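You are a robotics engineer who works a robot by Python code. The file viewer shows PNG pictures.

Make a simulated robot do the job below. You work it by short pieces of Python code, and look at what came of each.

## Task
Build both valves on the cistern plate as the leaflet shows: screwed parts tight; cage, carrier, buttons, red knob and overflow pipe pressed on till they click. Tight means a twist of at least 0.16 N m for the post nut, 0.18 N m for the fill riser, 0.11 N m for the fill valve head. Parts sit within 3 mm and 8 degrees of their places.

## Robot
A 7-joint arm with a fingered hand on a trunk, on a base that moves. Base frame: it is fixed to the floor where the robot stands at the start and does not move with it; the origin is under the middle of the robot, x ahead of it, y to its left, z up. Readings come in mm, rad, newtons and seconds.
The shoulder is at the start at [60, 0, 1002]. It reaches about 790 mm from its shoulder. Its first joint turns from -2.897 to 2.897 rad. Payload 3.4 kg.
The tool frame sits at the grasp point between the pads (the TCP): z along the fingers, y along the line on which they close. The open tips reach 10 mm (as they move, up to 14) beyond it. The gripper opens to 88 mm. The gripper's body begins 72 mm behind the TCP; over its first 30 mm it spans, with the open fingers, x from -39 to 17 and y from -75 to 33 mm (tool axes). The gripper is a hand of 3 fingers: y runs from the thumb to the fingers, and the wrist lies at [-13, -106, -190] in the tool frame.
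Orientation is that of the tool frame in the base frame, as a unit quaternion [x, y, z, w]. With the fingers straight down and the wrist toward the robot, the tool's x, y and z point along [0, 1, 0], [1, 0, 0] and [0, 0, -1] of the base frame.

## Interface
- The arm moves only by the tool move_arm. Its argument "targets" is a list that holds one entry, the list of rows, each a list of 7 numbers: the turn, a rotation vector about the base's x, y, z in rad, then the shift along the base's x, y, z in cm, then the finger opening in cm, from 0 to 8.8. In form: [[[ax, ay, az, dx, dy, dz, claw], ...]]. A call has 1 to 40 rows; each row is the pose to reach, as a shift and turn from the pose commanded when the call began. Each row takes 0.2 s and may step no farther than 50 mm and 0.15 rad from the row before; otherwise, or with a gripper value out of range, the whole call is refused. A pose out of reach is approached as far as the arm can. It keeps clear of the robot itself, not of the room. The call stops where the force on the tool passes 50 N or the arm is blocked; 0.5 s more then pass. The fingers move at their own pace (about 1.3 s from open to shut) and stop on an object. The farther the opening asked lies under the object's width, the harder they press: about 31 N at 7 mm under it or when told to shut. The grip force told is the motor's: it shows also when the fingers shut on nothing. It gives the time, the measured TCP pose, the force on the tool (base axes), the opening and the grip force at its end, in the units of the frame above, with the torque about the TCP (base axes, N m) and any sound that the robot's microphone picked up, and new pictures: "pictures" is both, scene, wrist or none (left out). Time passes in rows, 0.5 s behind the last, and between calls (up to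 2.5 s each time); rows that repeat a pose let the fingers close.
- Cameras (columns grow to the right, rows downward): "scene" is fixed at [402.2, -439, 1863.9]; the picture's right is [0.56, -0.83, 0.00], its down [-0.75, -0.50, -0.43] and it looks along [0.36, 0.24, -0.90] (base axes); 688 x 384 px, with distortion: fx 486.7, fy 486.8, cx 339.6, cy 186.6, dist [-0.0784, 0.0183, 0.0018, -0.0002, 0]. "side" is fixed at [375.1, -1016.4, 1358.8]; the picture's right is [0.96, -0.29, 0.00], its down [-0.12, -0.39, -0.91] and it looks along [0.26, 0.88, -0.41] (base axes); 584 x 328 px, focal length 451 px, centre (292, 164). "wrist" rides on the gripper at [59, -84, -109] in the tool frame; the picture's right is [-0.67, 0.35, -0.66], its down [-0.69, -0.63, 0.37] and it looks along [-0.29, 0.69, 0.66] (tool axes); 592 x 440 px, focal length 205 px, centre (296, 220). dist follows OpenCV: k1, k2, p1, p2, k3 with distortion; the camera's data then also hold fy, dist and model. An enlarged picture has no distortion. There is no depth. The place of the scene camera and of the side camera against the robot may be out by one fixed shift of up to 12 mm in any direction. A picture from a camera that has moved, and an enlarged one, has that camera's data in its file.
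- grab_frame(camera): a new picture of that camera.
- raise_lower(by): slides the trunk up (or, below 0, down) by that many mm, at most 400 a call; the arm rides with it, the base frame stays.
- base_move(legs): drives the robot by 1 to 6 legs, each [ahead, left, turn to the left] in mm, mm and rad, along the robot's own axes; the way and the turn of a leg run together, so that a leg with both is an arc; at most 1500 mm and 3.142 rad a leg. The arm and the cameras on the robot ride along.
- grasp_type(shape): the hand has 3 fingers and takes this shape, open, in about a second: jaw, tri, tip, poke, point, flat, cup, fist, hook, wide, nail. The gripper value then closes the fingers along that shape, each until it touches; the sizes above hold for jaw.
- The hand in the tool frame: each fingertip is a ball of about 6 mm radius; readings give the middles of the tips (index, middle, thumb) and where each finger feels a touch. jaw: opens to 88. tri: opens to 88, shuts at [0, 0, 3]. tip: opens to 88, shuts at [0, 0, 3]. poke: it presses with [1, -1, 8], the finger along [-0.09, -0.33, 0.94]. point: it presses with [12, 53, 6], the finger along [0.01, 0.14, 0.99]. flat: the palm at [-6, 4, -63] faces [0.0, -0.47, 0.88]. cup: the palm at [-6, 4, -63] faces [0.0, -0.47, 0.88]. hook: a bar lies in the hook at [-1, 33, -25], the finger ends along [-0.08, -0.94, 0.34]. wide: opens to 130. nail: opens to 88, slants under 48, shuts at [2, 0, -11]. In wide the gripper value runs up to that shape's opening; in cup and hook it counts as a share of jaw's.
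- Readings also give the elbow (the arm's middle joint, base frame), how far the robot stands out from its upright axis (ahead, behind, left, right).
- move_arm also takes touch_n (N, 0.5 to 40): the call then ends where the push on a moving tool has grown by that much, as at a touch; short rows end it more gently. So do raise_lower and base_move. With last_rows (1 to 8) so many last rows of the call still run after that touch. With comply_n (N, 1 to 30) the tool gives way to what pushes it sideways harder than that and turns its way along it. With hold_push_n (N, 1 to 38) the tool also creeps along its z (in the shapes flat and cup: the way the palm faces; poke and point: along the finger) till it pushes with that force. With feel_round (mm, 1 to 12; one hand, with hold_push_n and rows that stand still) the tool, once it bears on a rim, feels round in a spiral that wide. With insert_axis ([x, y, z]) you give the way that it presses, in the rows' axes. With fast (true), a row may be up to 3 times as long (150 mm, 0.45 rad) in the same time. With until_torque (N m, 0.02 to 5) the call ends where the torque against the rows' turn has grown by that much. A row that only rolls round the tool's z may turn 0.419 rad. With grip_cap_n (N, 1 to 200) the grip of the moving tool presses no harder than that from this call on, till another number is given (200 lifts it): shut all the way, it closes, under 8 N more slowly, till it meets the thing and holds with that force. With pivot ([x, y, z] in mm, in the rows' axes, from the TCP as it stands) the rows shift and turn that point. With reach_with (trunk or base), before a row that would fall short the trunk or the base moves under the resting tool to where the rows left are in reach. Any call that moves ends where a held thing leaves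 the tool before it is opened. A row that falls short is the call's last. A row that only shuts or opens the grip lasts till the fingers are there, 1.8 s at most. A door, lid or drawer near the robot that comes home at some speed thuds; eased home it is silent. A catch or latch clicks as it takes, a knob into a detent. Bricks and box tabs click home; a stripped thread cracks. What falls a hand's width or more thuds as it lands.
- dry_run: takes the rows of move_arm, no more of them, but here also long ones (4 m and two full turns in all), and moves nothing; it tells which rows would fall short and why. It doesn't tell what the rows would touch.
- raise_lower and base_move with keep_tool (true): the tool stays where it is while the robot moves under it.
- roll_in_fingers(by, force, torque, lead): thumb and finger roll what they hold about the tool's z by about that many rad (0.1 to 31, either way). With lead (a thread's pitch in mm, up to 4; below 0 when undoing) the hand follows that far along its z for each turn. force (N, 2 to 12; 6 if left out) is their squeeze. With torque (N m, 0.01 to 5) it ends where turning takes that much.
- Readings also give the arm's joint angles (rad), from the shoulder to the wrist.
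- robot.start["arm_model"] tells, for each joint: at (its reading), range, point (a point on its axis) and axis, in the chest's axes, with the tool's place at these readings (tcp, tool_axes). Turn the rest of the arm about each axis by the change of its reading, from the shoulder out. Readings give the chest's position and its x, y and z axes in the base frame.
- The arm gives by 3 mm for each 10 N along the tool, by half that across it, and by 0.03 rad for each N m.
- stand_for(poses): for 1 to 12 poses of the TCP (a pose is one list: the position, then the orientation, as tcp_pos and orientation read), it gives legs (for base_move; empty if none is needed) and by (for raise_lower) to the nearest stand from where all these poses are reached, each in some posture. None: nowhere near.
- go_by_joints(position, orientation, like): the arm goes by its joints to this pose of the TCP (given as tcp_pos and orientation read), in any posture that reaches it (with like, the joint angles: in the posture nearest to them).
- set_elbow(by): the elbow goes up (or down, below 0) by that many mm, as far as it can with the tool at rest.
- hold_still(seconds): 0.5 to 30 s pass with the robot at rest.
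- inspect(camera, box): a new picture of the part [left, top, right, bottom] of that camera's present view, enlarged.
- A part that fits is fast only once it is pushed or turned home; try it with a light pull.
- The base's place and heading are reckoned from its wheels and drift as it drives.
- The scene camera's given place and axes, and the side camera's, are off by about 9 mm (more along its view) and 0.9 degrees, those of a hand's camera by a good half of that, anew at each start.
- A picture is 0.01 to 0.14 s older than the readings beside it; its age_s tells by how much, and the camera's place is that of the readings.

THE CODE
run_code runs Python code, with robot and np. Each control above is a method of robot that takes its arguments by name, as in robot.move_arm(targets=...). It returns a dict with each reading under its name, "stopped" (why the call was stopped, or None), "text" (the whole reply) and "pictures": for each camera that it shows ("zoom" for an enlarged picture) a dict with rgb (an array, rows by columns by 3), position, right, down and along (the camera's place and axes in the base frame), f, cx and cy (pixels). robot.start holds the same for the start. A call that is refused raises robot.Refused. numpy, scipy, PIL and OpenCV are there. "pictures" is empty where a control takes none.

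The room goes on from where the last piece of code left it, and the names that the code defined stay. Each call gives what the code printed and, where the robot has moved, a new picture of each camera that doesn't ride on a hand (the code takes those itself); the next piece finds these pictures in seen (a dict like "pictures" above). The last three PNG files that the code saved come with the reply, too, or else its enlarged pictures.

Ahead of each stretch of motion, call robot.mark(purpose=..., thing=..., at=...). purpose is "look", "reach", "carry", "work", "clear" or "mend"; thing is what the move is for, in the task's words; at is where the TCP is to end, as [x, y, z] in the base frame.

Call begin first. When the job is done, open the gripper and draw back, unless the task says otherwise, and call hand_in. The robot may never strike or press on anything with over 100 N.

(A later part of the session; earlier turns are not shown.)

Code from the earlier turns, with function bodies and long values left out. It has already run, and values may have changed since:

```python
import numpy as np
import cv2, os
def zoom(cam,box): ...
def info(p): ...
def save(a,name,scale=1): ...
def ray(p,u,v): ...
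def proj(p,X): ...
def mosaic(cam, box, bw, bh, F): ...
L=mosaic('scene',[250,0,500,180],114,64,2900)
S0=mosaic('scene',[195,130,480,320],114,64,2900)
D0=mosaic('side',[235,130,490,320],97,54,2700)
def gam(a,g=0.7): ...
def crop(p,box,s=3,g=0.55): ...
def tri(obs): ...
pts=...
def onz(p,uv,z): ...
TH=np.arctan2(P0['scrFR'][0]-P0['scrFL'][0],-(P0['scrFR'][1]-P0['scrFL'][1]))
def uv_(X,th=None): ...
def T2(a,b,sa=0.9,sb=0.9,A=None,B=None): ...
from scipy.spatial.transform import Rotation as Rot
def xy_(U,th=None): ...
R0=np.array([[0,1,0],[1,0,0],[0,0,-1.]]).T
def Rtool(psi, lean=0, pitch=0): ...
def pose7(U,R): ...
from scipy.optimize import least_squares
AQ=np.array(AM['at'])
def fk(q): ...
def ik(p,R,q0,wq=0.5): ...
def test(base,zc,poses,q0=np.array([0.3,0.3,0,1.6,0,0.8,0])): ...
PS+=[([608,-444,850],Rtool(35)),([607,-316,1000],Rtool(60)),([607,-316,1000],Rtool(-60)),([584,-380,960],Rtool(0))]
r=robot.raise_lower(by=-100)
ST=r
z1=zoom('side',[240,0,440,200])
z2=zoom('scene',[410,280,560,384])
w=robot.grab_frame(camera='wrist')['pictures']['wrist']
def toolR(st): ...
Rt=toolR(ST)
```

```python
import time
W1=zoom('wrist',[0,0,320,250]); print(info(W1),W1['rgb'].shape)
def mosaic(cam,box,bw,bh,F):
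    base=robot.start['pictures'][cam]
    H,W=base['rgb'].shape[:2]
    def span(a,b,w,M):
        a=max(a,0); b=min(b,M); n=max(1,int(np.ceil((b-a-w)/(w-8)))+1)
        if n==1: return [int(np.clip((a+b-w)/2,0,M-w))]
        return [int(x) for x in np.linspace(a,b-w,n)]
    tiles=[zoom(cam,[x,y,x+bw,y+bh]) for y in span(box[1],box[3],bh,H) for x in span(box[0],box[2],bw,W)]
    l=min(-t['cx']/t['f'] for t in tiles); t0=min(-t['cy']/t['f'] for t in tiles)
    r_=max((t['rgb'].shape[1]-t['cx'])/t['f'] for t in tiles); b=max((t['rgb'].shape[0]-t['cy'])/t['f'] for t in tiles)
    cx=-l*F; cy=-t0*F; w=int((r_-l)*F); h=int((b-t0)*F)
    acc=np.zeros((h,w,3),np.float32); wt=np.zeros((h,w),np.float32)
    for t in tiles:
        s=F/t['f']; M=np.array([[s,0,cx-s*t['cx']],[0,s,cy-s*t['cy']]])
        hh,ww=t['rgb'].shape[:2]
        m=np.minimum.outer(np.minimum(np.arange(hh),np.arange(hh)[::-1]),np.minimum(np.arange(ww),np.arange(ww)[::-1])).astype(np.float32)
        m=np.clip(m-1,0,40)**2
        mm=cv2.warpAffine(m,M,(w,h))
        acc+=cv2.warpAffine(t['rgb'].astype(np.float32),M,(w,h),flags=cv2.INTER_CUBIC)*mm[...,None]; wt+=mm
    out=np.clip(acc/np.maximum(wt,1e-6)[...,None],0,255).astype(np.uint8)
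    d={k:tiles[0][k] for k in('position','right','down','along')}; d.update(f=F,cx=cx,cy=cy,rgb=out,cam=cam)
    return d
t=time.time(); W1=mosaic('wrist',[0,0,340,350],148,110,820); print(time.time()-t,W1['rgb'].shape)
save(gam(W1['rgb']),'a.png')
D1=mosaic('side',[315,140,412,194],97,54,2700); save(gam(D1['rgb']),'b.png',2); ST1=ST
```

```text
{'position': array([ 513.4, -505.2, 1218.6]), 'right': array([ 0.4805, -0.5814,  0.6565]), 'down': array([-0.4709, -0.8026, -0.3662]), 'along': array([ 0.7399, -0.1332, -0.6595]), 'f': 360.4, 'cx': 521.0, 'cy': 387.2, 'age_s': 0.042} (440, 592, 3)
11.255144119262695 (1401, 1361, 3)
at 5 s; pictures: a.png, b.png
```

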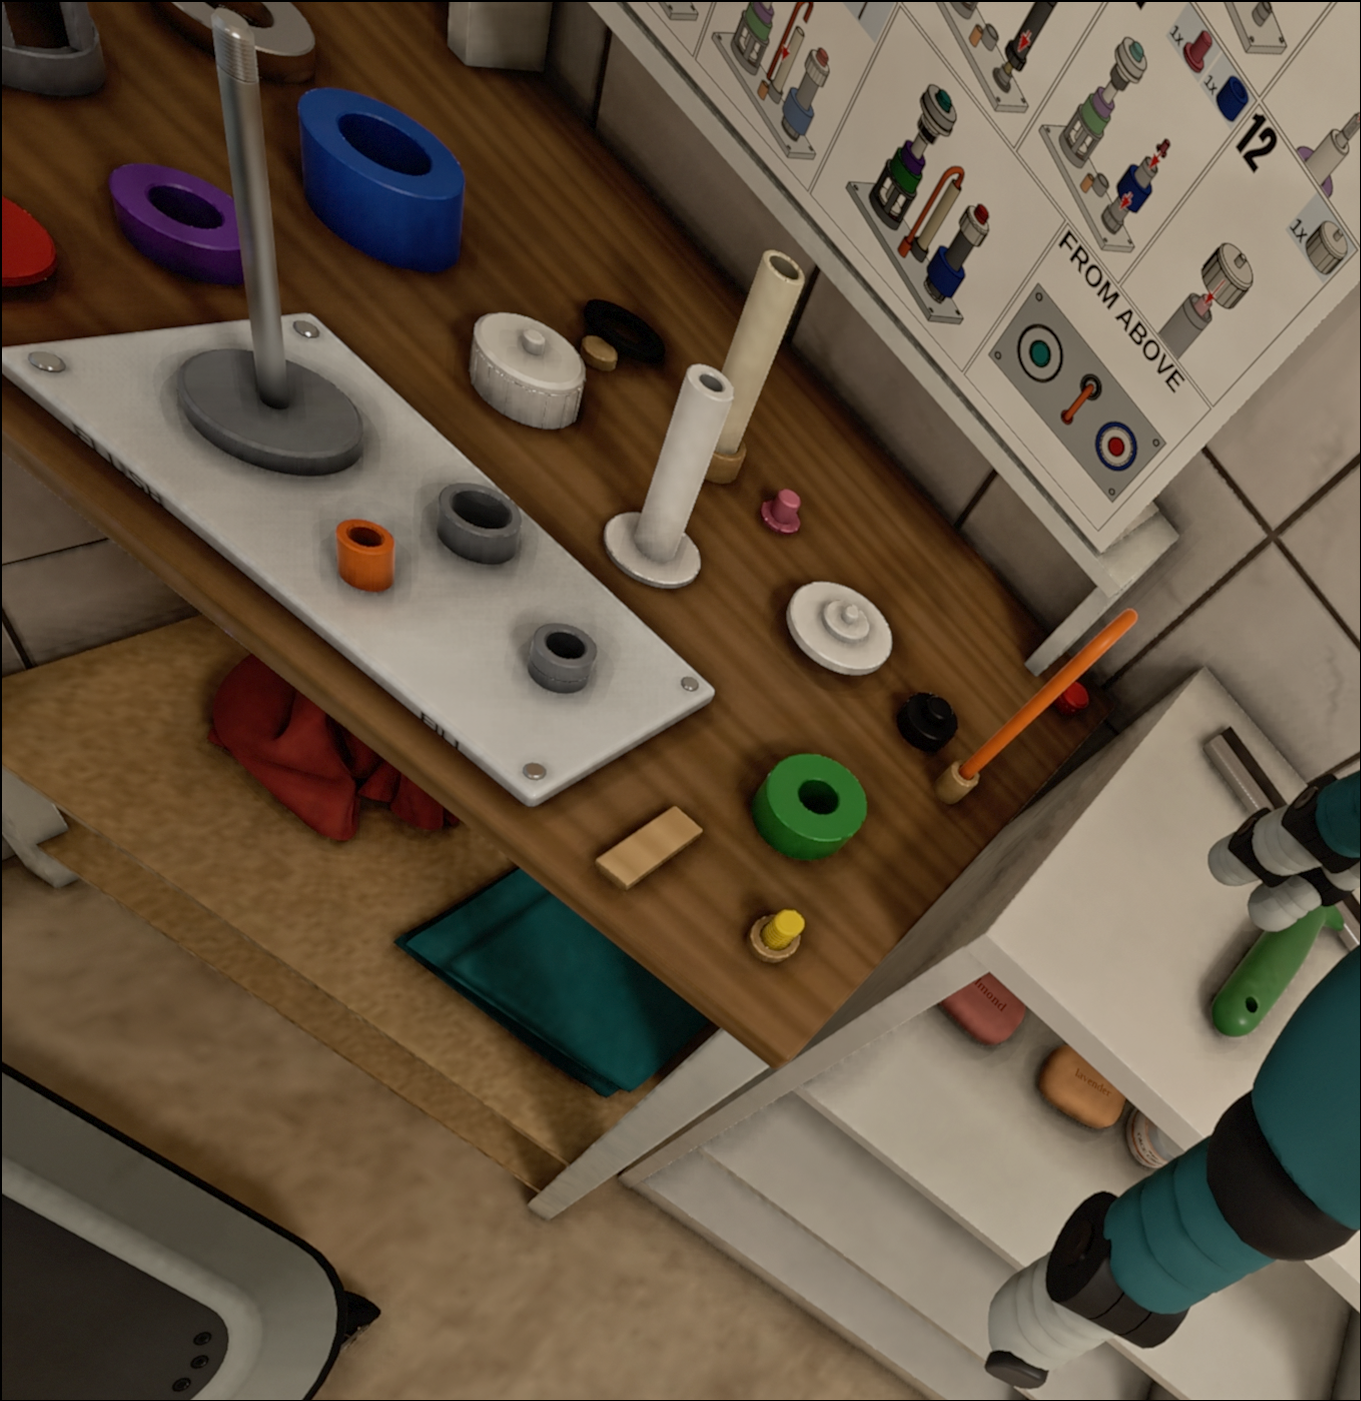

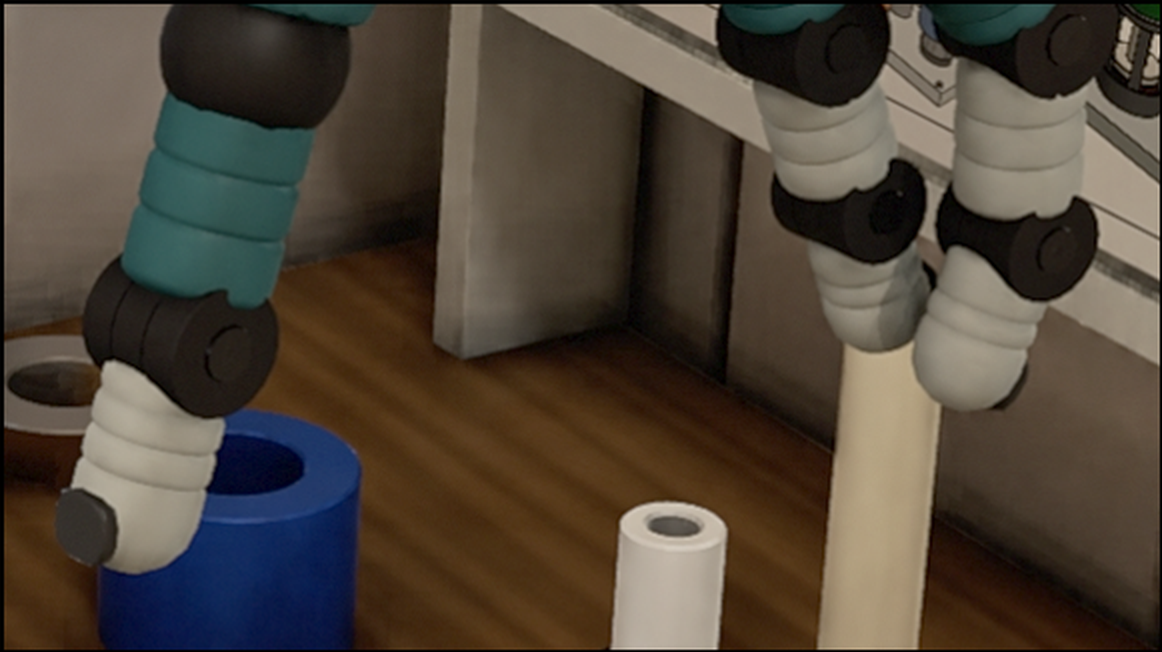

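```python
TH=float(TH); RZ=Rot.from_euler('z',-TH).as_matrix()   # base -> table frame
S0['cam']='scene';D0['cam']='side';L['cam']='scene'
CAL={'scene':np.zeros(6),'side':np.zeros(6),'wrist':np.zeros(6)}
def C(p,cal=None,extra=None):
    # calibrated camera in table frame
    cal=(cal or CAL)[p['cam']]
    Rc=RZ@np.array([p['right'],p['down'],p['along']]).T
    u_,_,vt=np.linalg.svd(Rc); Rc=u_@vt
    pos=RZ@p['position']+Rc@cal[:3]; Rc=Rc@Rot.from_rotvec(cal[3:6]/1000).as_matrix()
    ex=p.get('extra') if extra is None else extra
    if ex is not None:
        pos=pos+ex[:3]; Rc=Rot.from_rotvec(ex[3:]/1000).as_matrix()@Rc
    return dict(position=pos,right=Rc[:,0],down=Rc[:,1],along=Rc[:,2],f=p['f'],cx=p['cx'],cy=p['cy'],rgb=p.get('rgb'))
def pose(st): return RZ@np.array(st['tcp_pos']),RZ@Rot.from_quat(st['orientation']).as_matrix()
def tips(st):
    p,R=pose(st); return np.array(st['fingertips'])@R.T+p
wp1={'scrBL':(306,328),'scrFL':(47,361),'scrBR':(689,683),'scrFR':(535,771),'post':(230,24),'tube':(711,381),'over':(783,267),'blue':(385,143),'purple':(185,206),'head':(535,338),'pink':(789,497),'carrier':(852,610),'nut':(937,706),'green':(819,796),'yellow':(790,921),'sockO':(482,508),'sockR':(366,536),'stub':(567,644),'peg':(600,350)}
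OB=[]
for k,(a,b) in pts.items():
    if k in('tabFL','tabFR','seat'): continue
    OB+= [(S0,k,np.array(a)/0.9,1.5),(D0,k,np.array(b)/0.9,1.5)]
for k,a in wp1.items(): OB.append((W1,k,np.array(a,float),1.5))
for k,a,b,c in [('shelfFR',(1436,290),(1305,385),None),('legFR',(1399,334),(1334,662),(1033,675)),('unitFL',(1455,855),(1001,792),(987,933))]:
    OB+=[(S0,k,np.array(a)/0.9,3),(D0,k,np.array(b)/0.9,3)]
    if c: OB.append((W1,k,np.array(c,float),3))
tp=tips(ST1)
FT=[(D1,tp[0],np.array([871,302])/2,2),(D1,tp[1],np.array([969,355])/2,2),(D1,tp[2],np.array([136,510])/2,2),(W1,tp[0],np.array([1233,860.]),2),(W1,tp[1],np.array([1275,905.]),2),(W1,tp[2],np.array([1030,1335.]),3)]
def BA(OB,FT,flat=[['scrBL','scrFL','scrBR','scrFR']]):
    names=sorted(set(o[1] for o in OB))
    X0=[tri([(C(o[0]),o[2]) for o in OB if o[1]==n])[0] for n in names]
    def un(x): return {'scene':x[:6],'side':x[6:12],'wrist':x[12:18]},dict(zip(names,x[18:].reshape(-1,3)))
    def f(x):
        cal,X=un(x); cs={}
        def cc(p):
            if id(p) not in cs: cs[id(p)]=C(p,cal)
            return cs[id(p)]
        r=[(proj(cc(p),X[n])-uv)/s for p,n,uv,s in OB]+[(proj(cc(p),Y)-uv)/s for p,Y,uv,s in FT]
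        r+=[cal['scene']/[12,12,14,15,15,15],cal['side']/[12,12,14,15,15,15],cal['wrist']/[4,4,4,8,8,8]]
        for g in flat:
            zs=np.array([X[n][2] for n in g]); r.append((zs-zs.mean())/0.15)
        return np.concatenate(r)
    s=least_squares(f,np.r_[CAL['scene'],CAL['side'],CAL['wrist'],np.ravel(X0)],loss='soft_l1')
    cal,X=un(s.x); return cal,X,s
cal,XP,s=BA(OB,FT); print(cal); print('rms',np.sqrt(np.mean(s.fun**2)), 'ft',s.fun[2*len(OB):2*len(OB)+12].round(1))
CAL=cal
for k,X in XP.items(): print(k,X.round(1))
```

```text
{'scene': array([ 5.96896988, -6.11144946,  7.07444114, -0.1691417 ,  3.85029831,
       16.09498566]), 'side': array([ 0.52399064,  3.41472509, 14.94015084, -3.89737788,  4.05036224,
        7.22483921]), 'wrist': array([-0.21050189, -2.45468115,  2.76220709, -2.10363804, -9.69655294,
        5.14049203])}
rms 0.4391329598282742 ft [ 0.1 -0.3  0.2  1.  -1.  -0.6  0.3  1.  -0.8 -0.2  0.5 -0.7]
blue [ 741.9 -224.8  858.1]
cage [ 671.2 -136.2  880.6]
carrier [ 746.4 -494.1  851.9]
chrome [ 763.9 -126.   830.1]
green [ 647.6 -556.9  845.6]
head [ 725.6 -317.8  853.5]
legFR [ 858.6 -583.7  818.1]
nut [ 749.6 -560.8  843.7]
over [ 781.1 -379.   948.1]
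peg [ 777.  -308.8  825.3]
pink [ 788.4 -420.9  837.8]
post [ 616.4 -317.9  982.5]
purple [ 659.9 -229.4  836.3]
riser [ 602.1 -159.3  941.1]
scrBL [ 658.5 -281.1  831.8]
scrBR [ 655.  -477.5  831.8]
scrFL [ 576.7 -279.7  831.8]
scrFR [ 573.5 -476.4  831.8]
seal [ 593.7 -225.9  831.1]
shelfFR [ 814.7 -583.2  946.7]
sockO [ 638.  -382.5  850.6]
sockR [ 592.  -382.   856.2]
stub [ 615.  -446.4  853.5]
teal [ 603.3 -100.9  835.9]
tube [ 705.7 -411.6  934. ]
unitFL [ 617.7 -654.6  899.8]
yellow [ 587.3 -589.9  847. ]
at 5 s; pictures: none, as the robot has not moved
```

```python
from scipy.ndimage import map_coordinates, gaussian_filter
def smooth(p):
    if 'sm' not in p: p['sm']=gaussian_filter(np.sqrt(p['rgb'].astype(np.float32)+6)*16,(0.9,0.9,0))
    return p['sm']
def tiltR(t): return Rot.from_rotvec([-t[1],t[0],0]).as_matrix()   # axis ~ (t0,t1,1)
def prim_pts(c,ps,pr,n=48):
    # ps: x,y,z,tx,ty ; pr: ('c',dz,r,arc) or ('s',dz0,dz1,r); returns pts, tangents
    R=tiltR(ps[3:5]); o=np.array(ps[:3],float); cl=R.T@(c['position']-o); az=np.arctan2(cl[1],cl[0]); D=np.hypot(cl[0],cl[1])
    if pr[0]=='c':
        _,dz,r,arc=pr
        a={'all':np.linspace(0,2*np.pi,n,endpoint=False),'near':np.linspace(-1.35,1.35,n//2),'far':np.pi+np.linspace(-1.45,1.45,n//2),'far2':np.pi+np.r_[np.linspace(-1.5,-0.7,n//4),np.linspace(0.7,1.5,n//4)]}[arc]+az
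        P=np.stack([r*np.cos(a),r*np.sin(a),dz+0*a],1); T=np.stack([-np.sin(a),np.cos(a),0*a],1)
    else:
        _,z0,z1,r=pr; h=np.arccos(min(r/D,0.99)); m=max(6,n//3)
        a=np.r_[np.full(m,az+h),np.full(m,az-h)]; zz=np.tile(np.linspace(z0,z1,m),2)
        P=np.stack([r*np.cos(a),r*np.sin(a),zz],1); T=np.tile([0,0,1.],(2*m,1))
    return P@R.T+o,T@R.T
def find_edges(p,c,P,T,rng_mm=1.5,minc=2.0):
    uv=proj(c,P); t=proj(c,P+0.1*T)-uv; t/=np.linalg.norm(t,axis=1)[:,None]+1e-12; nn=np.stack([t[:,1],-t[:,0]],1)
    k=max(3,rng_mm*c['f']/np.mean((P-c['position'])@c['along'])); s=np.arange(-k-1,k+1.01,0.25)
    im=smooth(p); prof=0
    for o in(-1.5,0,1.5):
        q=uv[:,None]+nn[:,None]*s[None,:,None]+o*t[:,None]
        prof=prof+np.stack([map_coordinates(im[...,j],[q[...,1],q[...,0]],order=1,mode='nearest') for j in range(3)],-1)/3
    g=np.linalg.norm(prof[:,4:]-prof[:,:-4],axis=-1); s2=s[2:-2]
    i=np.argmax(g*np.exp(-0.5*(s2/k/0.9)**2),1); out=np.zeros(len(P)); ok=np.zeros(len(P),bool); H,W=im.shape[:2]
    for j,ii in enumerate(i):
        a,b=max(ii-5,0),min(ii+6,len(s2)); ii=a+np.argmax(g[j,a:b]); a,b=max(ii-6,0),min(ii+7,len(s2))
        w_=np.clip(g[j,a:b]-0.6*g[j,ii],0,None); out[j]=(w_*s2[a:b]).sum()/(w_.sum()+1e-9)
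        ok[j]=g[j,ii]>minc and 0<ii<len(s2)-1 and k+4<uv[j,0]<W-k-4 and k+4<uv[j,1]<H-k-4
    return uv+nn*out[:,None],nn,ok
def draw(p,ps,prims,size=330,margin=6,g=0.6,c=None,line=True):
    c=c or C(p); U=np.vstack([proj(c,prim_pts(c,ps,pr,48)[0]) for pr in prims]); ctr=(U.min(0)+U.max(0))/2
    sc_=c['f']/((np.array(ps[:3])-c['position'])@c['along']); half=(U.max(0)-U.min(0)).max()/2+margin*sc_; s=size/2/half
    M=np.array([[s,0,size/2-s*ctr[0]],[0,s,size/2-s*ctr[1]]]); im=cv2.warpAffine(gam(p['rgb'],g),M,(size,size),flags=cv2.INTER_CUBIC)
    if line:
        for q in U*s+M[:,2]: cv2.circle(im,(int(q[0]*16),int(q[1]*16)),14,(0,255,255),-1,cv2.LINE_AA,4)
    return im
def fit(views,ps,prims,free='xyz',freedim=False,rngs=(2.0,1.0,0.7),sig=(3,3,3,0.1,0.1),mask=None):
    ps=np.array(list(ps)+[0]*(5-len(ps)),float); p0=ps.copy(); prims=[list(q) for q in prims]; pr0=[list(q) for q in prims]
    idx=[i for i,ch in enumerate('xyzab') if ch in free]; cs=[C(p) for p in views]
    dims=[(i,j) for i,q in enumerate(prims) for j in ((1,2) if q[0]=='c' else (3,)) if not(q[0]=='c' and j==1 and q[1]==0)] if freedim else []
    def un(x):
        a=ps.copy(); a[idx]=x[:len(idx)]; b=[list(q) for q in prims]
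        for (i,j),v in zip(dims,x[len(idx):]): b[i][j]=v
        return a,b
    for rg in rngs:
        E=[]
        for p,c in zip(views,cs):
            for i,pr in enumerate(prims):
                P,T=prim_pts(c,ps,pr); e,nn,ok=find_edges(p,c,P,T,rg)
                if mask is not None: ok&=mask(c,P)
                E.append((c,i,e,nn,ok,np.mean((P-c['position'])@c['along'])/c['f']))
        def f(x):
            a,b=un(x); r=[(((proj(c,prim_pts(c,a,b[i])[0])-e)*nn).sum(1)*k)[ok]/0.2 for c,i,e,nn,ok,k in E]
            return np.concatenate(r+[((a-p0)/sig)[idx],[(b[i][j]-pr0[i][j])/2 for i,j in dims]])
        s=least_squares(f,np.r_[ps[idx],[prims[i][j] for i,j in dims]],loss='cauchy'); ps,prims=un(s.x)
    return ps,prims,(round(float(np.median(np.abs(s.fun))*0.2),2),int((np.abs(s.fun)<2).sum()),len(s.fun))
ZT=818
M={
'seal':([593.7,-225.9,831],[('c',0,21,'far'),('c',0,4.7,'all'),('c',-4,21,'near')]),
'tube':([705.7,-411.6,934],[('c',0,4.8,'all'),('c',0,8.7,'far'),('s',-90,-5,9),('c',-116,21,'near'),('c',-112,21,'far2')]),
'cage':([671.2,-136.2,880.6],[('c',0,9.8,'all'),('c',0,28,'far'),('c',-62,28,'near')]),
'green':([647.6,-556.9,845.6],[('c',0,10,'all'),('c',0,24,'far'),('s',-24,-3,24),('c',-27,24,'near')]),
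'purple':([659.9,-229.4,836.3],[('c',0,9.8,'all'),('c',0,18,'far'),('s',-15,-2,18),('c',-18,18,'near')]),
'nut':([749.6,-560.8,843.7],[('c',0,7.5,'all'),('c',-9,15.5,'far2'),('s',-23,-11,15.5),('c',-25,15.5,'near')]),
'carrier':([746.4,-494.1,851.9],[('c',0,3.5,'all'),('c',-6,12,'far2'),('c',-12,27,'far'),('c',-17,27,'near')]),
'chrome':([763.9,-126,830.1],[('c',0,13,'all'),('c',0,25,'all')]),
'teal':([603.3,-100.9,835.9],[('c',-1,12,'far'),('s',-16,-3,12),('c',-18,12,'near')]),
}
FIT={}
def showfits(names,views,**kw):
    rows=[]
    for n in names:
        ps,prims,q=fit(views,*M[n],freedim=True,**kw); FIT[n]=(ps,prims)
        print(n,ps[:3].round(1),q,[[round(x,1) if not isinstance(x,str) else x for x in map(lambda t:t if isinstance(t,str) else float(t),pr)] for pr in prims])
        rows.append(np.vstack([draw(p,ps,prims,300) for p in views]))
    return np.hstack(rows)
nm=list(M)
save(showfits(nm[:5],[S0,D0]),'a.png'); save(showfits(nm[5:],[S0,D0]),'b.png')
```

```text
seal [ 593.4 -226.1  831.6] (0.11, 174, 198) [['c', 0.0, 21.7, 'far'], ['c', 0.0, 4.6, 'all'], ['c', -4.5, 21.1, 'near']]
tube [ 706.1 -411.2  933.7] (0.14, 257, 314) [['c', 0.0, 4.3, 'all'], ['c', 0.0, 8.8, 'far'], ['s', -90.0, -5.0, 9.1], ['c', -114.5, 19.9, 'near'], ['c', -109.8, 20.7, 'far2']]
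cage [ 671.  -135.3  879.9] (0.12, 159, 195) [['c', 0.0, 9.7, 'all'], ['c', 0.0, 28.8, 'far'], ['c', -61.0, 28.3, 'near']]
green [ 647.9 -556.6  844.8] (0.11, 249, 263) [['c', 0.0, 9.7, 'all'], ['c', 0.0, 23.7, 'far'], ['s', -24.0, -3.0, 23.8], ['c', -27.3, 23.0, 'near']]
purple [ 659.9 -229.5  836.3] (0.13, 224, 255) [['c', 0.0, 9.6, 'all'], ['c', 0.0, 18.7, 'far'], ['s', -15.0, -2.0, 18.9], ['c', -17.4, 18.7, 'near']]
nut [ 749.5 -561.3  843.4] (0.13, 204, 255) [['c', 0.0, 7.9, 'all'], ['c', -10.1, 16.3, 'far2'], ['s', -23.0, -11.0, 16.0], ['c', -23.8, 16.3, 'near']]
carrier [ 746.8 -494.1  850.5] (0.13, 213, 250) [['c', 0.0, 3.5, 'all'], ['c', -7.1, 12.0, 'far2'], ['c', -11.9, 27.6, 'far'], ['c', -18.6, 27.9, 'near']]
chrome [ 762.9 -126.4  830.8] (0.11, 166, 196) [['c', 0.0, 13.1, 'all'], ['c', 0.0, 26.1, 'all']]
teal [603.7 -99.9 836.2] (0.18, 105, 152) [['c', -1.4, 12.1, 'far'], ['s', -16.0, -3.0, 11.4], ['c', -17.5, 11.8, 'near']]
at 5 s; pictures: a.png, b.png
```

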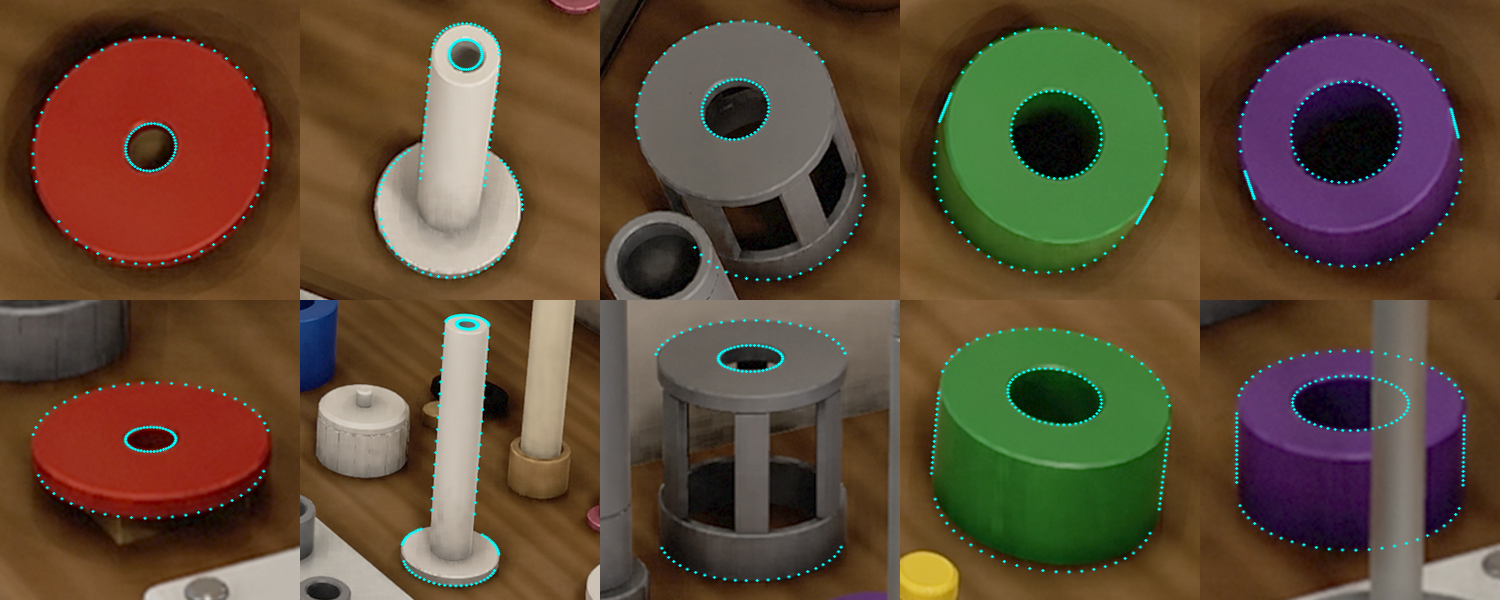

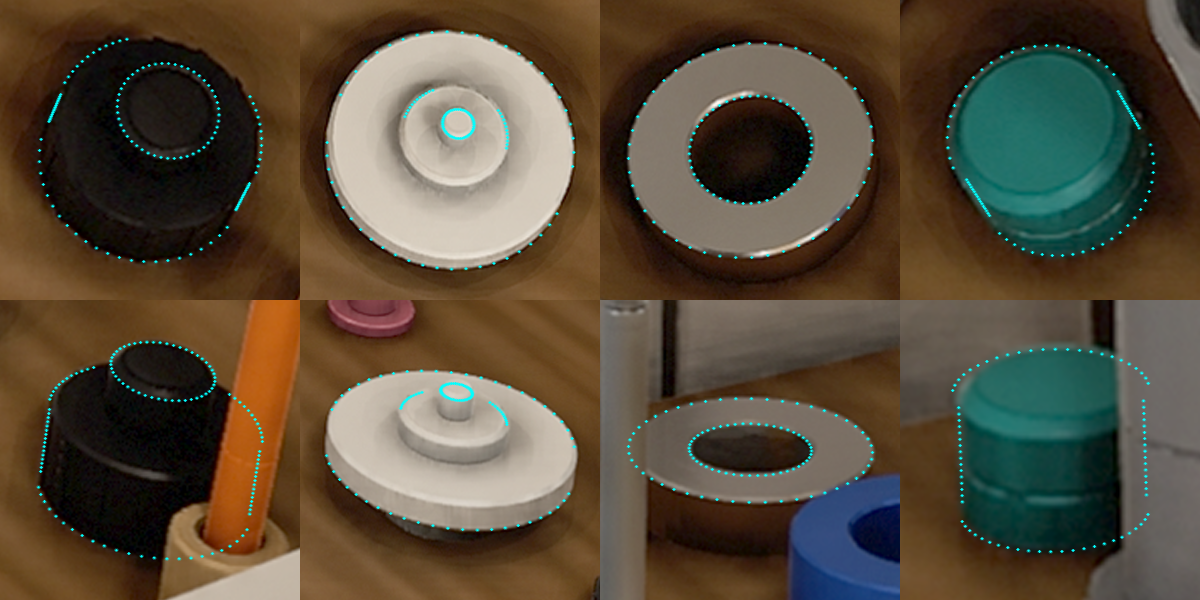

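```python
M.update({
'riser':([602.1,-159.3,941.1],[('c',0,10,'all'),('c',0,13,'far'),('s',-95,-5,13),('s',-119,-109,17.5),('c',-122,17.5,'near')]),
'blue':([741.9,-224.8,858.1],[('c',0,14,'all'),('c',0,26,'far'),('s',-35,-3,26),('c',-39,26,'near')]),
'head':([725.6,-317.8,853.5],[('c',0,3.5,'all'),('c',-8,19.5,'far'),('s',-31,-13,20.5),('c',-34,20.5,'near')]),
'pink':([788.4,-420.9,837.8],[('c',0,5.3,'far'),('s',-12,-2,5.5),('c',-18.5,9.5,'near'),('c',-15.5,9.5,'far2')]),
'over':([781.1,-379,948.1],[('c',0,7,'all'),('c',0,9,'far'),('s',-100,-5,9)]),
'yellow':([587.3,-589.9,847],[('c',0,5.8,'far'),('s',-17,-2,6)]),
'post':([616.4,-317.9,982.5],[('c',0,3.5,'far'),('s',-125,-18,4),('c',-139,24,'far'),('c',-151,24,'near')]),
'sockO':([638,-382.5,850.6],[('c',0,9.5,'all'),('c',0,13,'far'),('s',-17,-2,13),('c',-20,13,'near')]),
'sockR':([592,-382,856.2],[('c',0,4.7,'all'),('c',0,7.5,'far'),('s',-22,-2,7.5),('c',-25,7.5,'near')]),
'stub':([615,-446.4,853.5],[('c',0,7,'all'),('c',0,10.5,'far'),('s',-20,-2,10.5),('c',-22,10.5,'near')]),
})
nm=list(M)[9:]
save(showfits(nm[:5],[S0,D0]),'a.png'); save(showfits(nm[5:],[S0,D0]),'b.png')
```

```text
riser [ 601.3 -159.2  940.4] (0.18, 264, 325) [['c', 0.0, 11.2, 'all'], ['c', 0.0, 14.3, 'far'], ['s', -95.0, -5.0, 14.5], ['s', -119.0, -109.0, 19.2], ['c', -120.7, 18.1, 'near']]
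blue [ 741.8 -224.9  857.8] (0.13, 250, 264) [['c', 0.0, 15.2, 'all'], ['c', 0.0, 26.8, 'far'], ['s', -35.0, -3.0, 26.9], ['c', -39.2, 26.6, 'near']]
head [ 725.2 -317.9  853.3] (0.12, 214, 250) [['c', 0.0, 3.6, 'all'], ['c', -7.7, 20.8, 'far'], ['s', -31.0, -13.0, 21.1], ['c', -34.1, 20.7, 'near']]
pink [ 788.3 -421.   838.4] (0.09, 188, 215) [['c', 0.0, 5.1, 'far'], ['s', -12.0, -2.0, 5.8], ['c', -16.6, 10.6, 'near'], ['c', -16.2, 10.4, 'far2']]
over [ 780.3 -379.5  948.5] (0.14, 179, 214) [['c', 0.0, 6.3, 'all'], ['c', 0.0, 8.7, 'far'], ['s', -100.0, -5.0, 9.1]]
yellow [ 587.2 -590.3  846.9] (0.09, 111, 117) [['c', 0.0, 6.0, 'far'], ['s', -17.0, -2.0, 6.2]]
post [ 616.6 -317.1  980.9] (0.1, 187, 212) [['c', 0.0, 3.5, 'far'], ['s', -125.0, -18.0, 4.0], ['c', -138.2, 23.7, 'far'], ['c', -149.5, 24.0, 'near']]
sockO [ 637.5 -383.1  850.9] (0.11, 238, 264) [['c', 0.0, 9.6, 'all'], ['c', 0.0, 13.4, 'far'], ['s', -17.0, -2.0, 13.2], ['c', -19.1, 13.1, 'near']]
sockR [ 591.7 -382.2  855.8] (0.08, 237, 264) [['c', 0.0, 4.4, 'all'], ['c', 0.0, 7.8, 'far'], ['s', -22.0, -2.0, 7.7], ['c', -23.8, 7.8, 'near']]
stub [ 614.5 -446.4  852.9] (0.08, 238, 263) [['c', 0.0, 6.7, 'all'], ['c', 0.0, 10.9, 'far'], ['s', -20.0, -2.0, 10.8], ['c', -21.3, 10.8, 'near']]
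at 5 s; pictures: a.png, b.png
```

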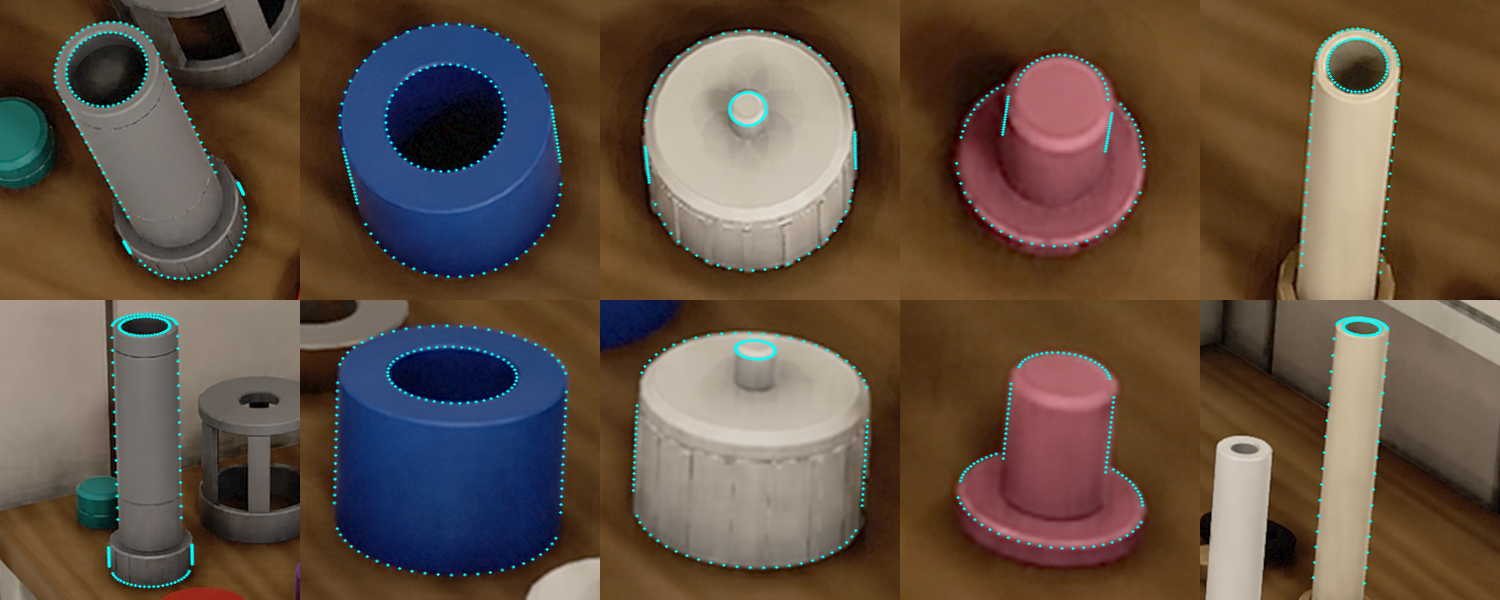

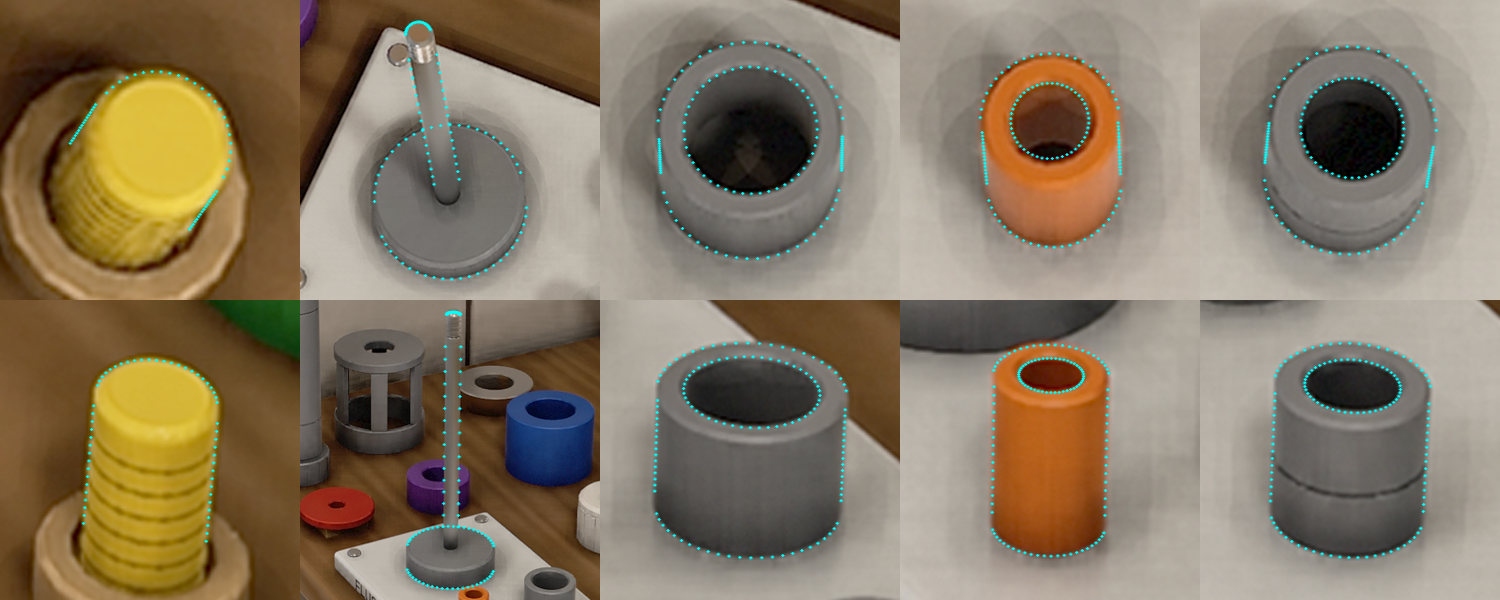

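```python
from scipy.spatial.transform import Slerp
def RT(psi,lean=0,pitch=0): return RZ@Rtool(psi,lean,pitch)
def ang(R):
    e=Rot.from_matrix(R@R0.T).as_euler('ZXY',degrees=True); return np.array([e[0],e[1],e[2]]).round(1)
LOG=[]
def show(r=None):
    r=r or ST; p,R=pose(r); F=RZ@np.array(r['ft_force']); Tq=RZ@np.array(r['wrist_torque'])
    known=('clock','tcp_pos','orientation','ft_force','wrist_torque','width','grasp_force','shape','fingertips','joint angles','elbow','trunk travel','robot x','stands out','chest ')
    ex=[l for l in r['text'].split('\n') if not l.startswith(known)]
    print('t',r['clock'],'p',p.round(1),'ang',ang(R),'F',F.round(1),'T',Tq.round(2),'w',r['width'],'g',r['grasp_force'],'q',np.round(r['joint angles'],2),*ex)
def upd(r):
    global ST; ST=r; LOG.append({k:v for k,v in r.items() if k!='pictures'}); show(r); return r
GW=88.
def plan(wps,step=40,rstep=0.12,start=None,ease=True,blend=25):
    # wps: list of (pos,R or None,width or None); returns sampled poses along a corner-rounded path
    p0,Rr=start or pose(ST); P=[np.array(p0,float)]; Rs=[Rr]; Ws=[GW]
    for w_ in wps:
        P.append(np.array(w_[0],float)); Rs.append(Rs[-1] if len(w_)<2 or w_[1] is None else w_[1]); Ws.append(Ws[-1] if len(w_)<3 or w_[2] is None else w_[2])
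    Ls=[max(np.linalg.norm(P[i+1]-P[i]),Rot.from_matrix(Rs[i+1]@Rs[i].T).magnitude()*step/rstep,1e-3) for i in range(len(P)-1)]
    S=np.r_[0,np.cumsum(Ls)]; sl=Slerp(S,Rot.from_matrix(Rs)); P=np.array(P)
    n=max(1,int(np.ceil(S[-1]/step)))
    if ease and S[-1]>step*0.6:
        n+=2; d=np.ones(n); d[0]=0.5; d[-1]=0.25; d[-2]=0.65 if n>2 else 1
        while S[-1]*d.max()/d.sum()>step: d=np.insert(d,1,1.)
        ss=np.cumsum(d)/d.sum()*S[-1]
    else: ss=np.arange(1,n+1)/n*S[-1]
    out=[]
    for s in np.minimum(ss,S[-1]):
        b=min(blend,s,S[-1]-s); q=np.linspace(s-b,s+b,7)
        out.append((np.array([np.interp(q,S,P[:,j]).mean() for j in range(3)]),sl(s).as_matrix(),float(np.interp(s,S,Ws))))
    return out
def rows_of(path,start=None):
    p0,Rr=start or pose(ST)
    return [[float(x) for x in list(RZ.T@Rot.from_matrix(R@Rr.T).as_rotvec())+list(RZ.T@(p-p0)/10)+[np.clip(w_/10,0,8.8 if ST['shape']!='wide' else 13)]] for p,R,w_ in path]
def run(path,**kw):
    global GW
    rows=rows_of(path); r=robot.move_arm(targets=[rows],**kw); GW=path[-1][2]; return upd(r)
def mark(purpose,thing,U): robot.mark(purpose=purpose,thing=thing,at=[float(round(x,1)) for x in RZ.T@np.array(U,float)])
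def dry(path):
    r=robot.dry_run(targets=[rows_of(path)]); print('dry:',r['text'][:400])
mark('reach','red seal',[565,-300,1010])
upd(robot.grasp_type(shape='tip')); print(ST['fingertips'])
pa=plan([([560,-400,1040],RT(-25,15),75),([565,-300,1010],RT(-35,22),66)]); print(len(pa)); dry(pa)
```

```text
t 5.4 p [ 486.2 -654.8 1109. ] ang [ 0.6  0.1 -0.1] F [-0.  -0.5  0.9] T [-0.01  0.01  0.05] w 85.8 g 0.1 q [ 0.94  0.02 -0.21  1.2   0.59  1.61 -1.03]
[[0.8, 48.3, 2.5], [-8.5, -2.0, -35.4], [0.8, -49.8, 0.6]]
12
dry: every row is in reach
fingertips at the last pose, as now bent (base frame): [[658.0, -199.0, 1008.0], [604.0, -199.0, 1040.0], [568.0, -161.0, 1009.0]]
at 5 s; pictures: scene, side
```

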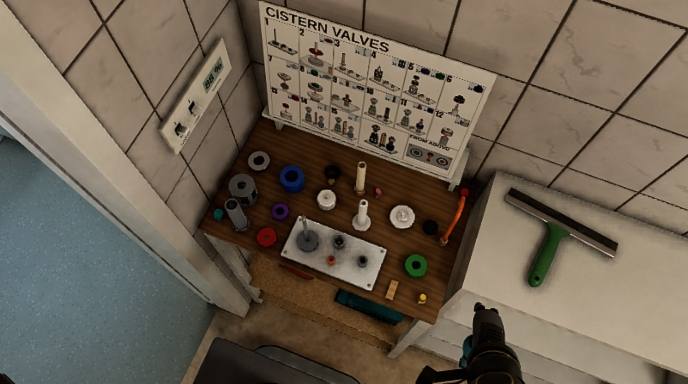

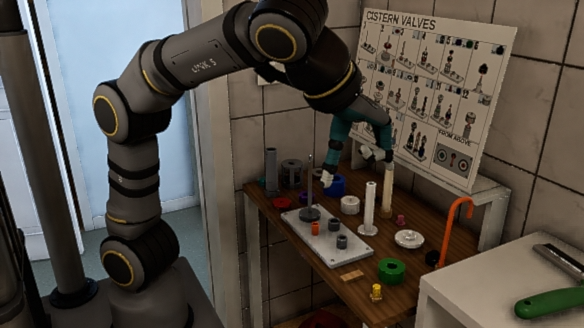

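```python
GW=86.
run(pa)
def raw(cam):
    p=dict(robot.start['pictures'][cam]) if cam!='wrist' else dict(robot.grab_frame(camera='wrist')['pictures']['wrist']); p['cam']=cam; return p
def look(cam,U,half=45,F=None):
    # enlarged picture round table point(s) U
    p=raw(cam); c=C(p); 
    if 'dist' in p: c['dist']=p['dist']
    U=np.atleast_2d(np.array(U,float)); uv=proj(c,U); h=half*c['f']/((U-c['position'])@c['along'])
    box=[(uv[:,0]-h).min(),(uv[:,1]-h).min(),(uv[:,0]+h).max(),(uv[:,1]+h).max()]
    bw,bh,F0={'scene':(114,64,2900),'side':(97,54,2700),'wrist':(148,110,820)}[cam]
    m=mosaic(cam,box,bw,bh,F or F0); m['st']=ST; return m
ST2=ST; p,R=pose(ST)
D2=look('side',[p,p+[-40,0,100]],60); S2=look('scene',[p,p+[-40,0,100]],60)
W2=mosaic('wrist',[60,0,420,380],148,110,820); W2['st']=ST
def dots(p,P,r_mm=6,g=0.7):
    c=C(p); im=gam(p['rgb'],g).copy()
    for X in np.atleast_2d(P):
        q=proj(c,X); cv2.circle(im,(int(q[0]*16),int(q[1]*16)),int(16*r_mm*c['f']/np.linalg.norm(X-c['position'])),(0,255,255),1,cv2.LINE_AA,4)
    return im
save(dots(D2,tips(ST)),'a.png'); save(dots(S2,tips(ST)),'b.png'); save(dots(W2,np.vstack([tips(ST)]+[FIT[k][0][:3] for k in FIT])),'c.png',0.7); print(ST['fingertips'])
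```

```text
t 9.8 p [ 564.9 -300.7 1010.8] ang [-34.9  22.1  -0. ] F [-0.5 -0.7  0.9] T [ 0.01 -0.02 -0.02] w 67.7 g 0.0 q [ 0.43 -0.66  0.46  2.1   0.18  0.92  0.74] joints allow a turn about the tool's z of: [0.0, 0.0]
[[-0.1, 38.9, 5.0], [-7.8, -2.8, -40.2], [0.4, -38.4, 2.9]]
at 10 s; pictures: scene, side, a.png, b.png, c.png
```

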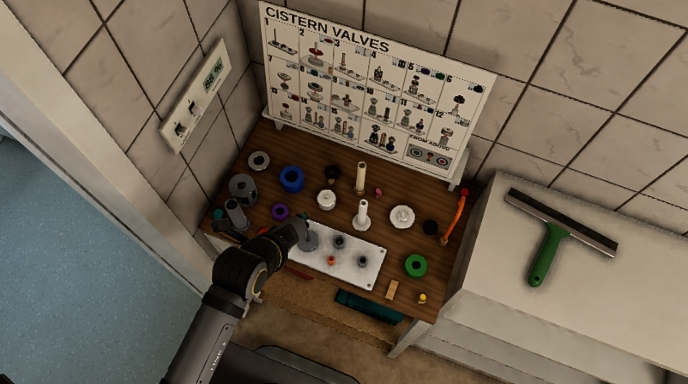

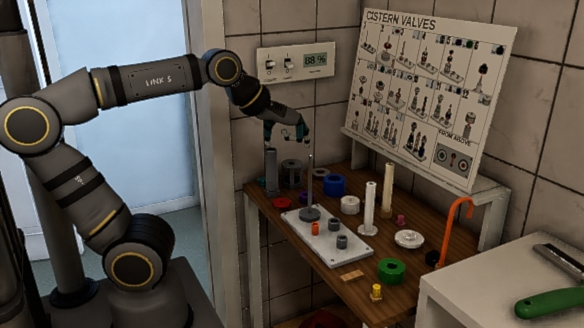

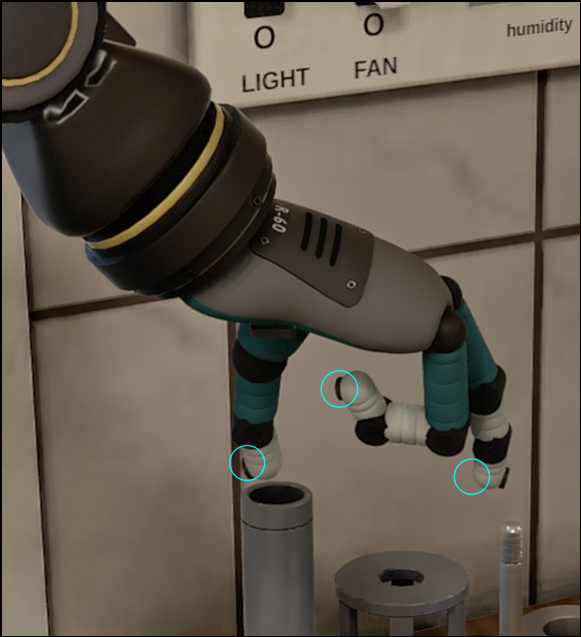

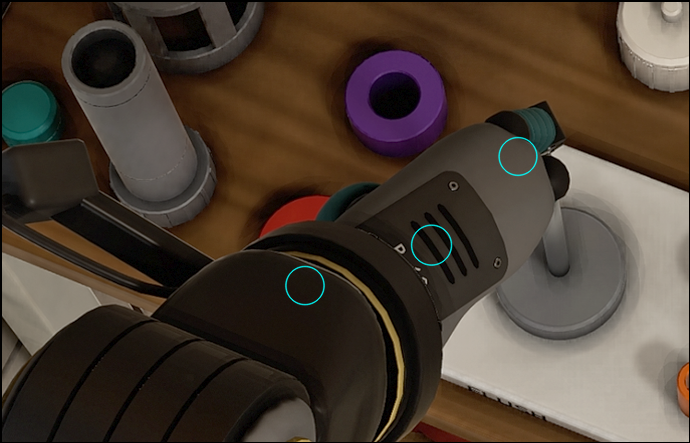

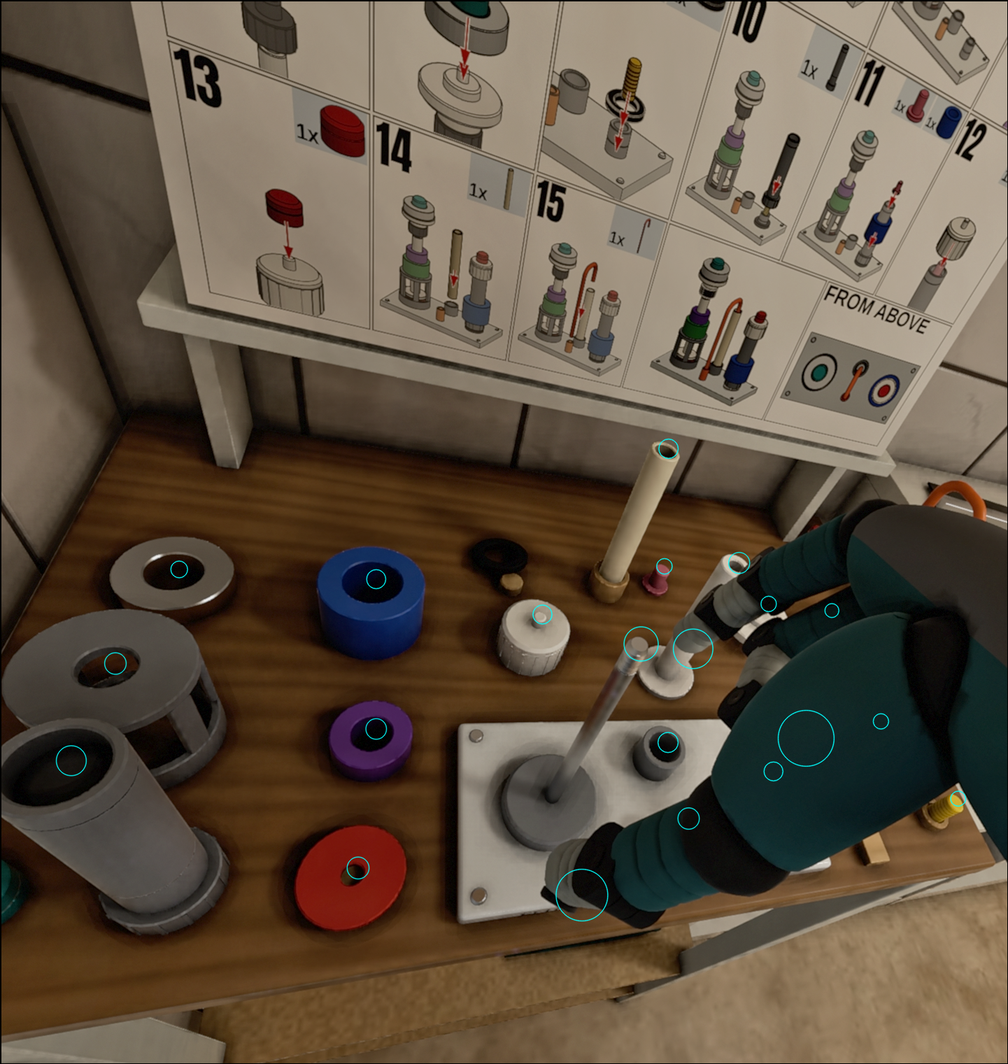

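```python
g=robot.grab_frame(camera='wrist'); print(g['text'],g.keys()); w=g['pictures']['wrist']
Rt=toolR(ST); print(Rt.T@(w['position']-np.array(ST['tcp_pos'])),Rt.T@w['right'],Rt.T@w['down'],Rt.T@w['along'])
r=robot.hold_still(seconds=0.5); print(r['text'])
a=dots(W2,tips(ST))[780:1380,700:1300]; b=dots(W1,tips(ST1))[800:1400,760:1360]
save(np.hstack([a,b]),'a.png')
```

```text
taken dict_keys(['stopped', 'text', 'taken', 'pictures'])
[  60.8980163   -81.34226299 -109.2455851 ] [-0.67050228  0.34663642 -0.65591913] [-0.68417441 -0.63096907  0.36595591] [-0.28703813  0.69417671  0.660112  ]
clock: 10.3
tcp_pos: [614.1, -181.3, 1010.8]
orientation: [0.82, 0.539, 0.16, -0.105]
ft_force: [0.4, 0.3, 0.1]
mean force: [0.15, 0.08, -0.08]
wrist_torque: [0.0, -0.03, 0.03]
width: 67.7
grasp_force: 0.1
shape: tip
fingertips: [[-0.1, 38.9, 5.0], [-7.8, -2.8, -40.2], [0.4, -38.4, 2.9]]
joint angles: [0.435, -0.66, 0.463, 2.101, 0.176, 0.913, 0.744]
elbow: [185.7, -273.4, 1129.4]
trunk travel left (down, up): [-375.0, 215.0]
robot x, y, heading: [258.5, -337.2, 0.209]
stands out: [427.0, 277.0, 269.0, 273.0]
chest position: [255.1, -334.3, 901.0]
chest axes: [[0.9777, 0.2098, 0.0008], [-0.2098, 0.9777, -0.0007], [-0.001, 0.0006, 1.0]]
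at 10 s; pictures: scene, side, a.png
```

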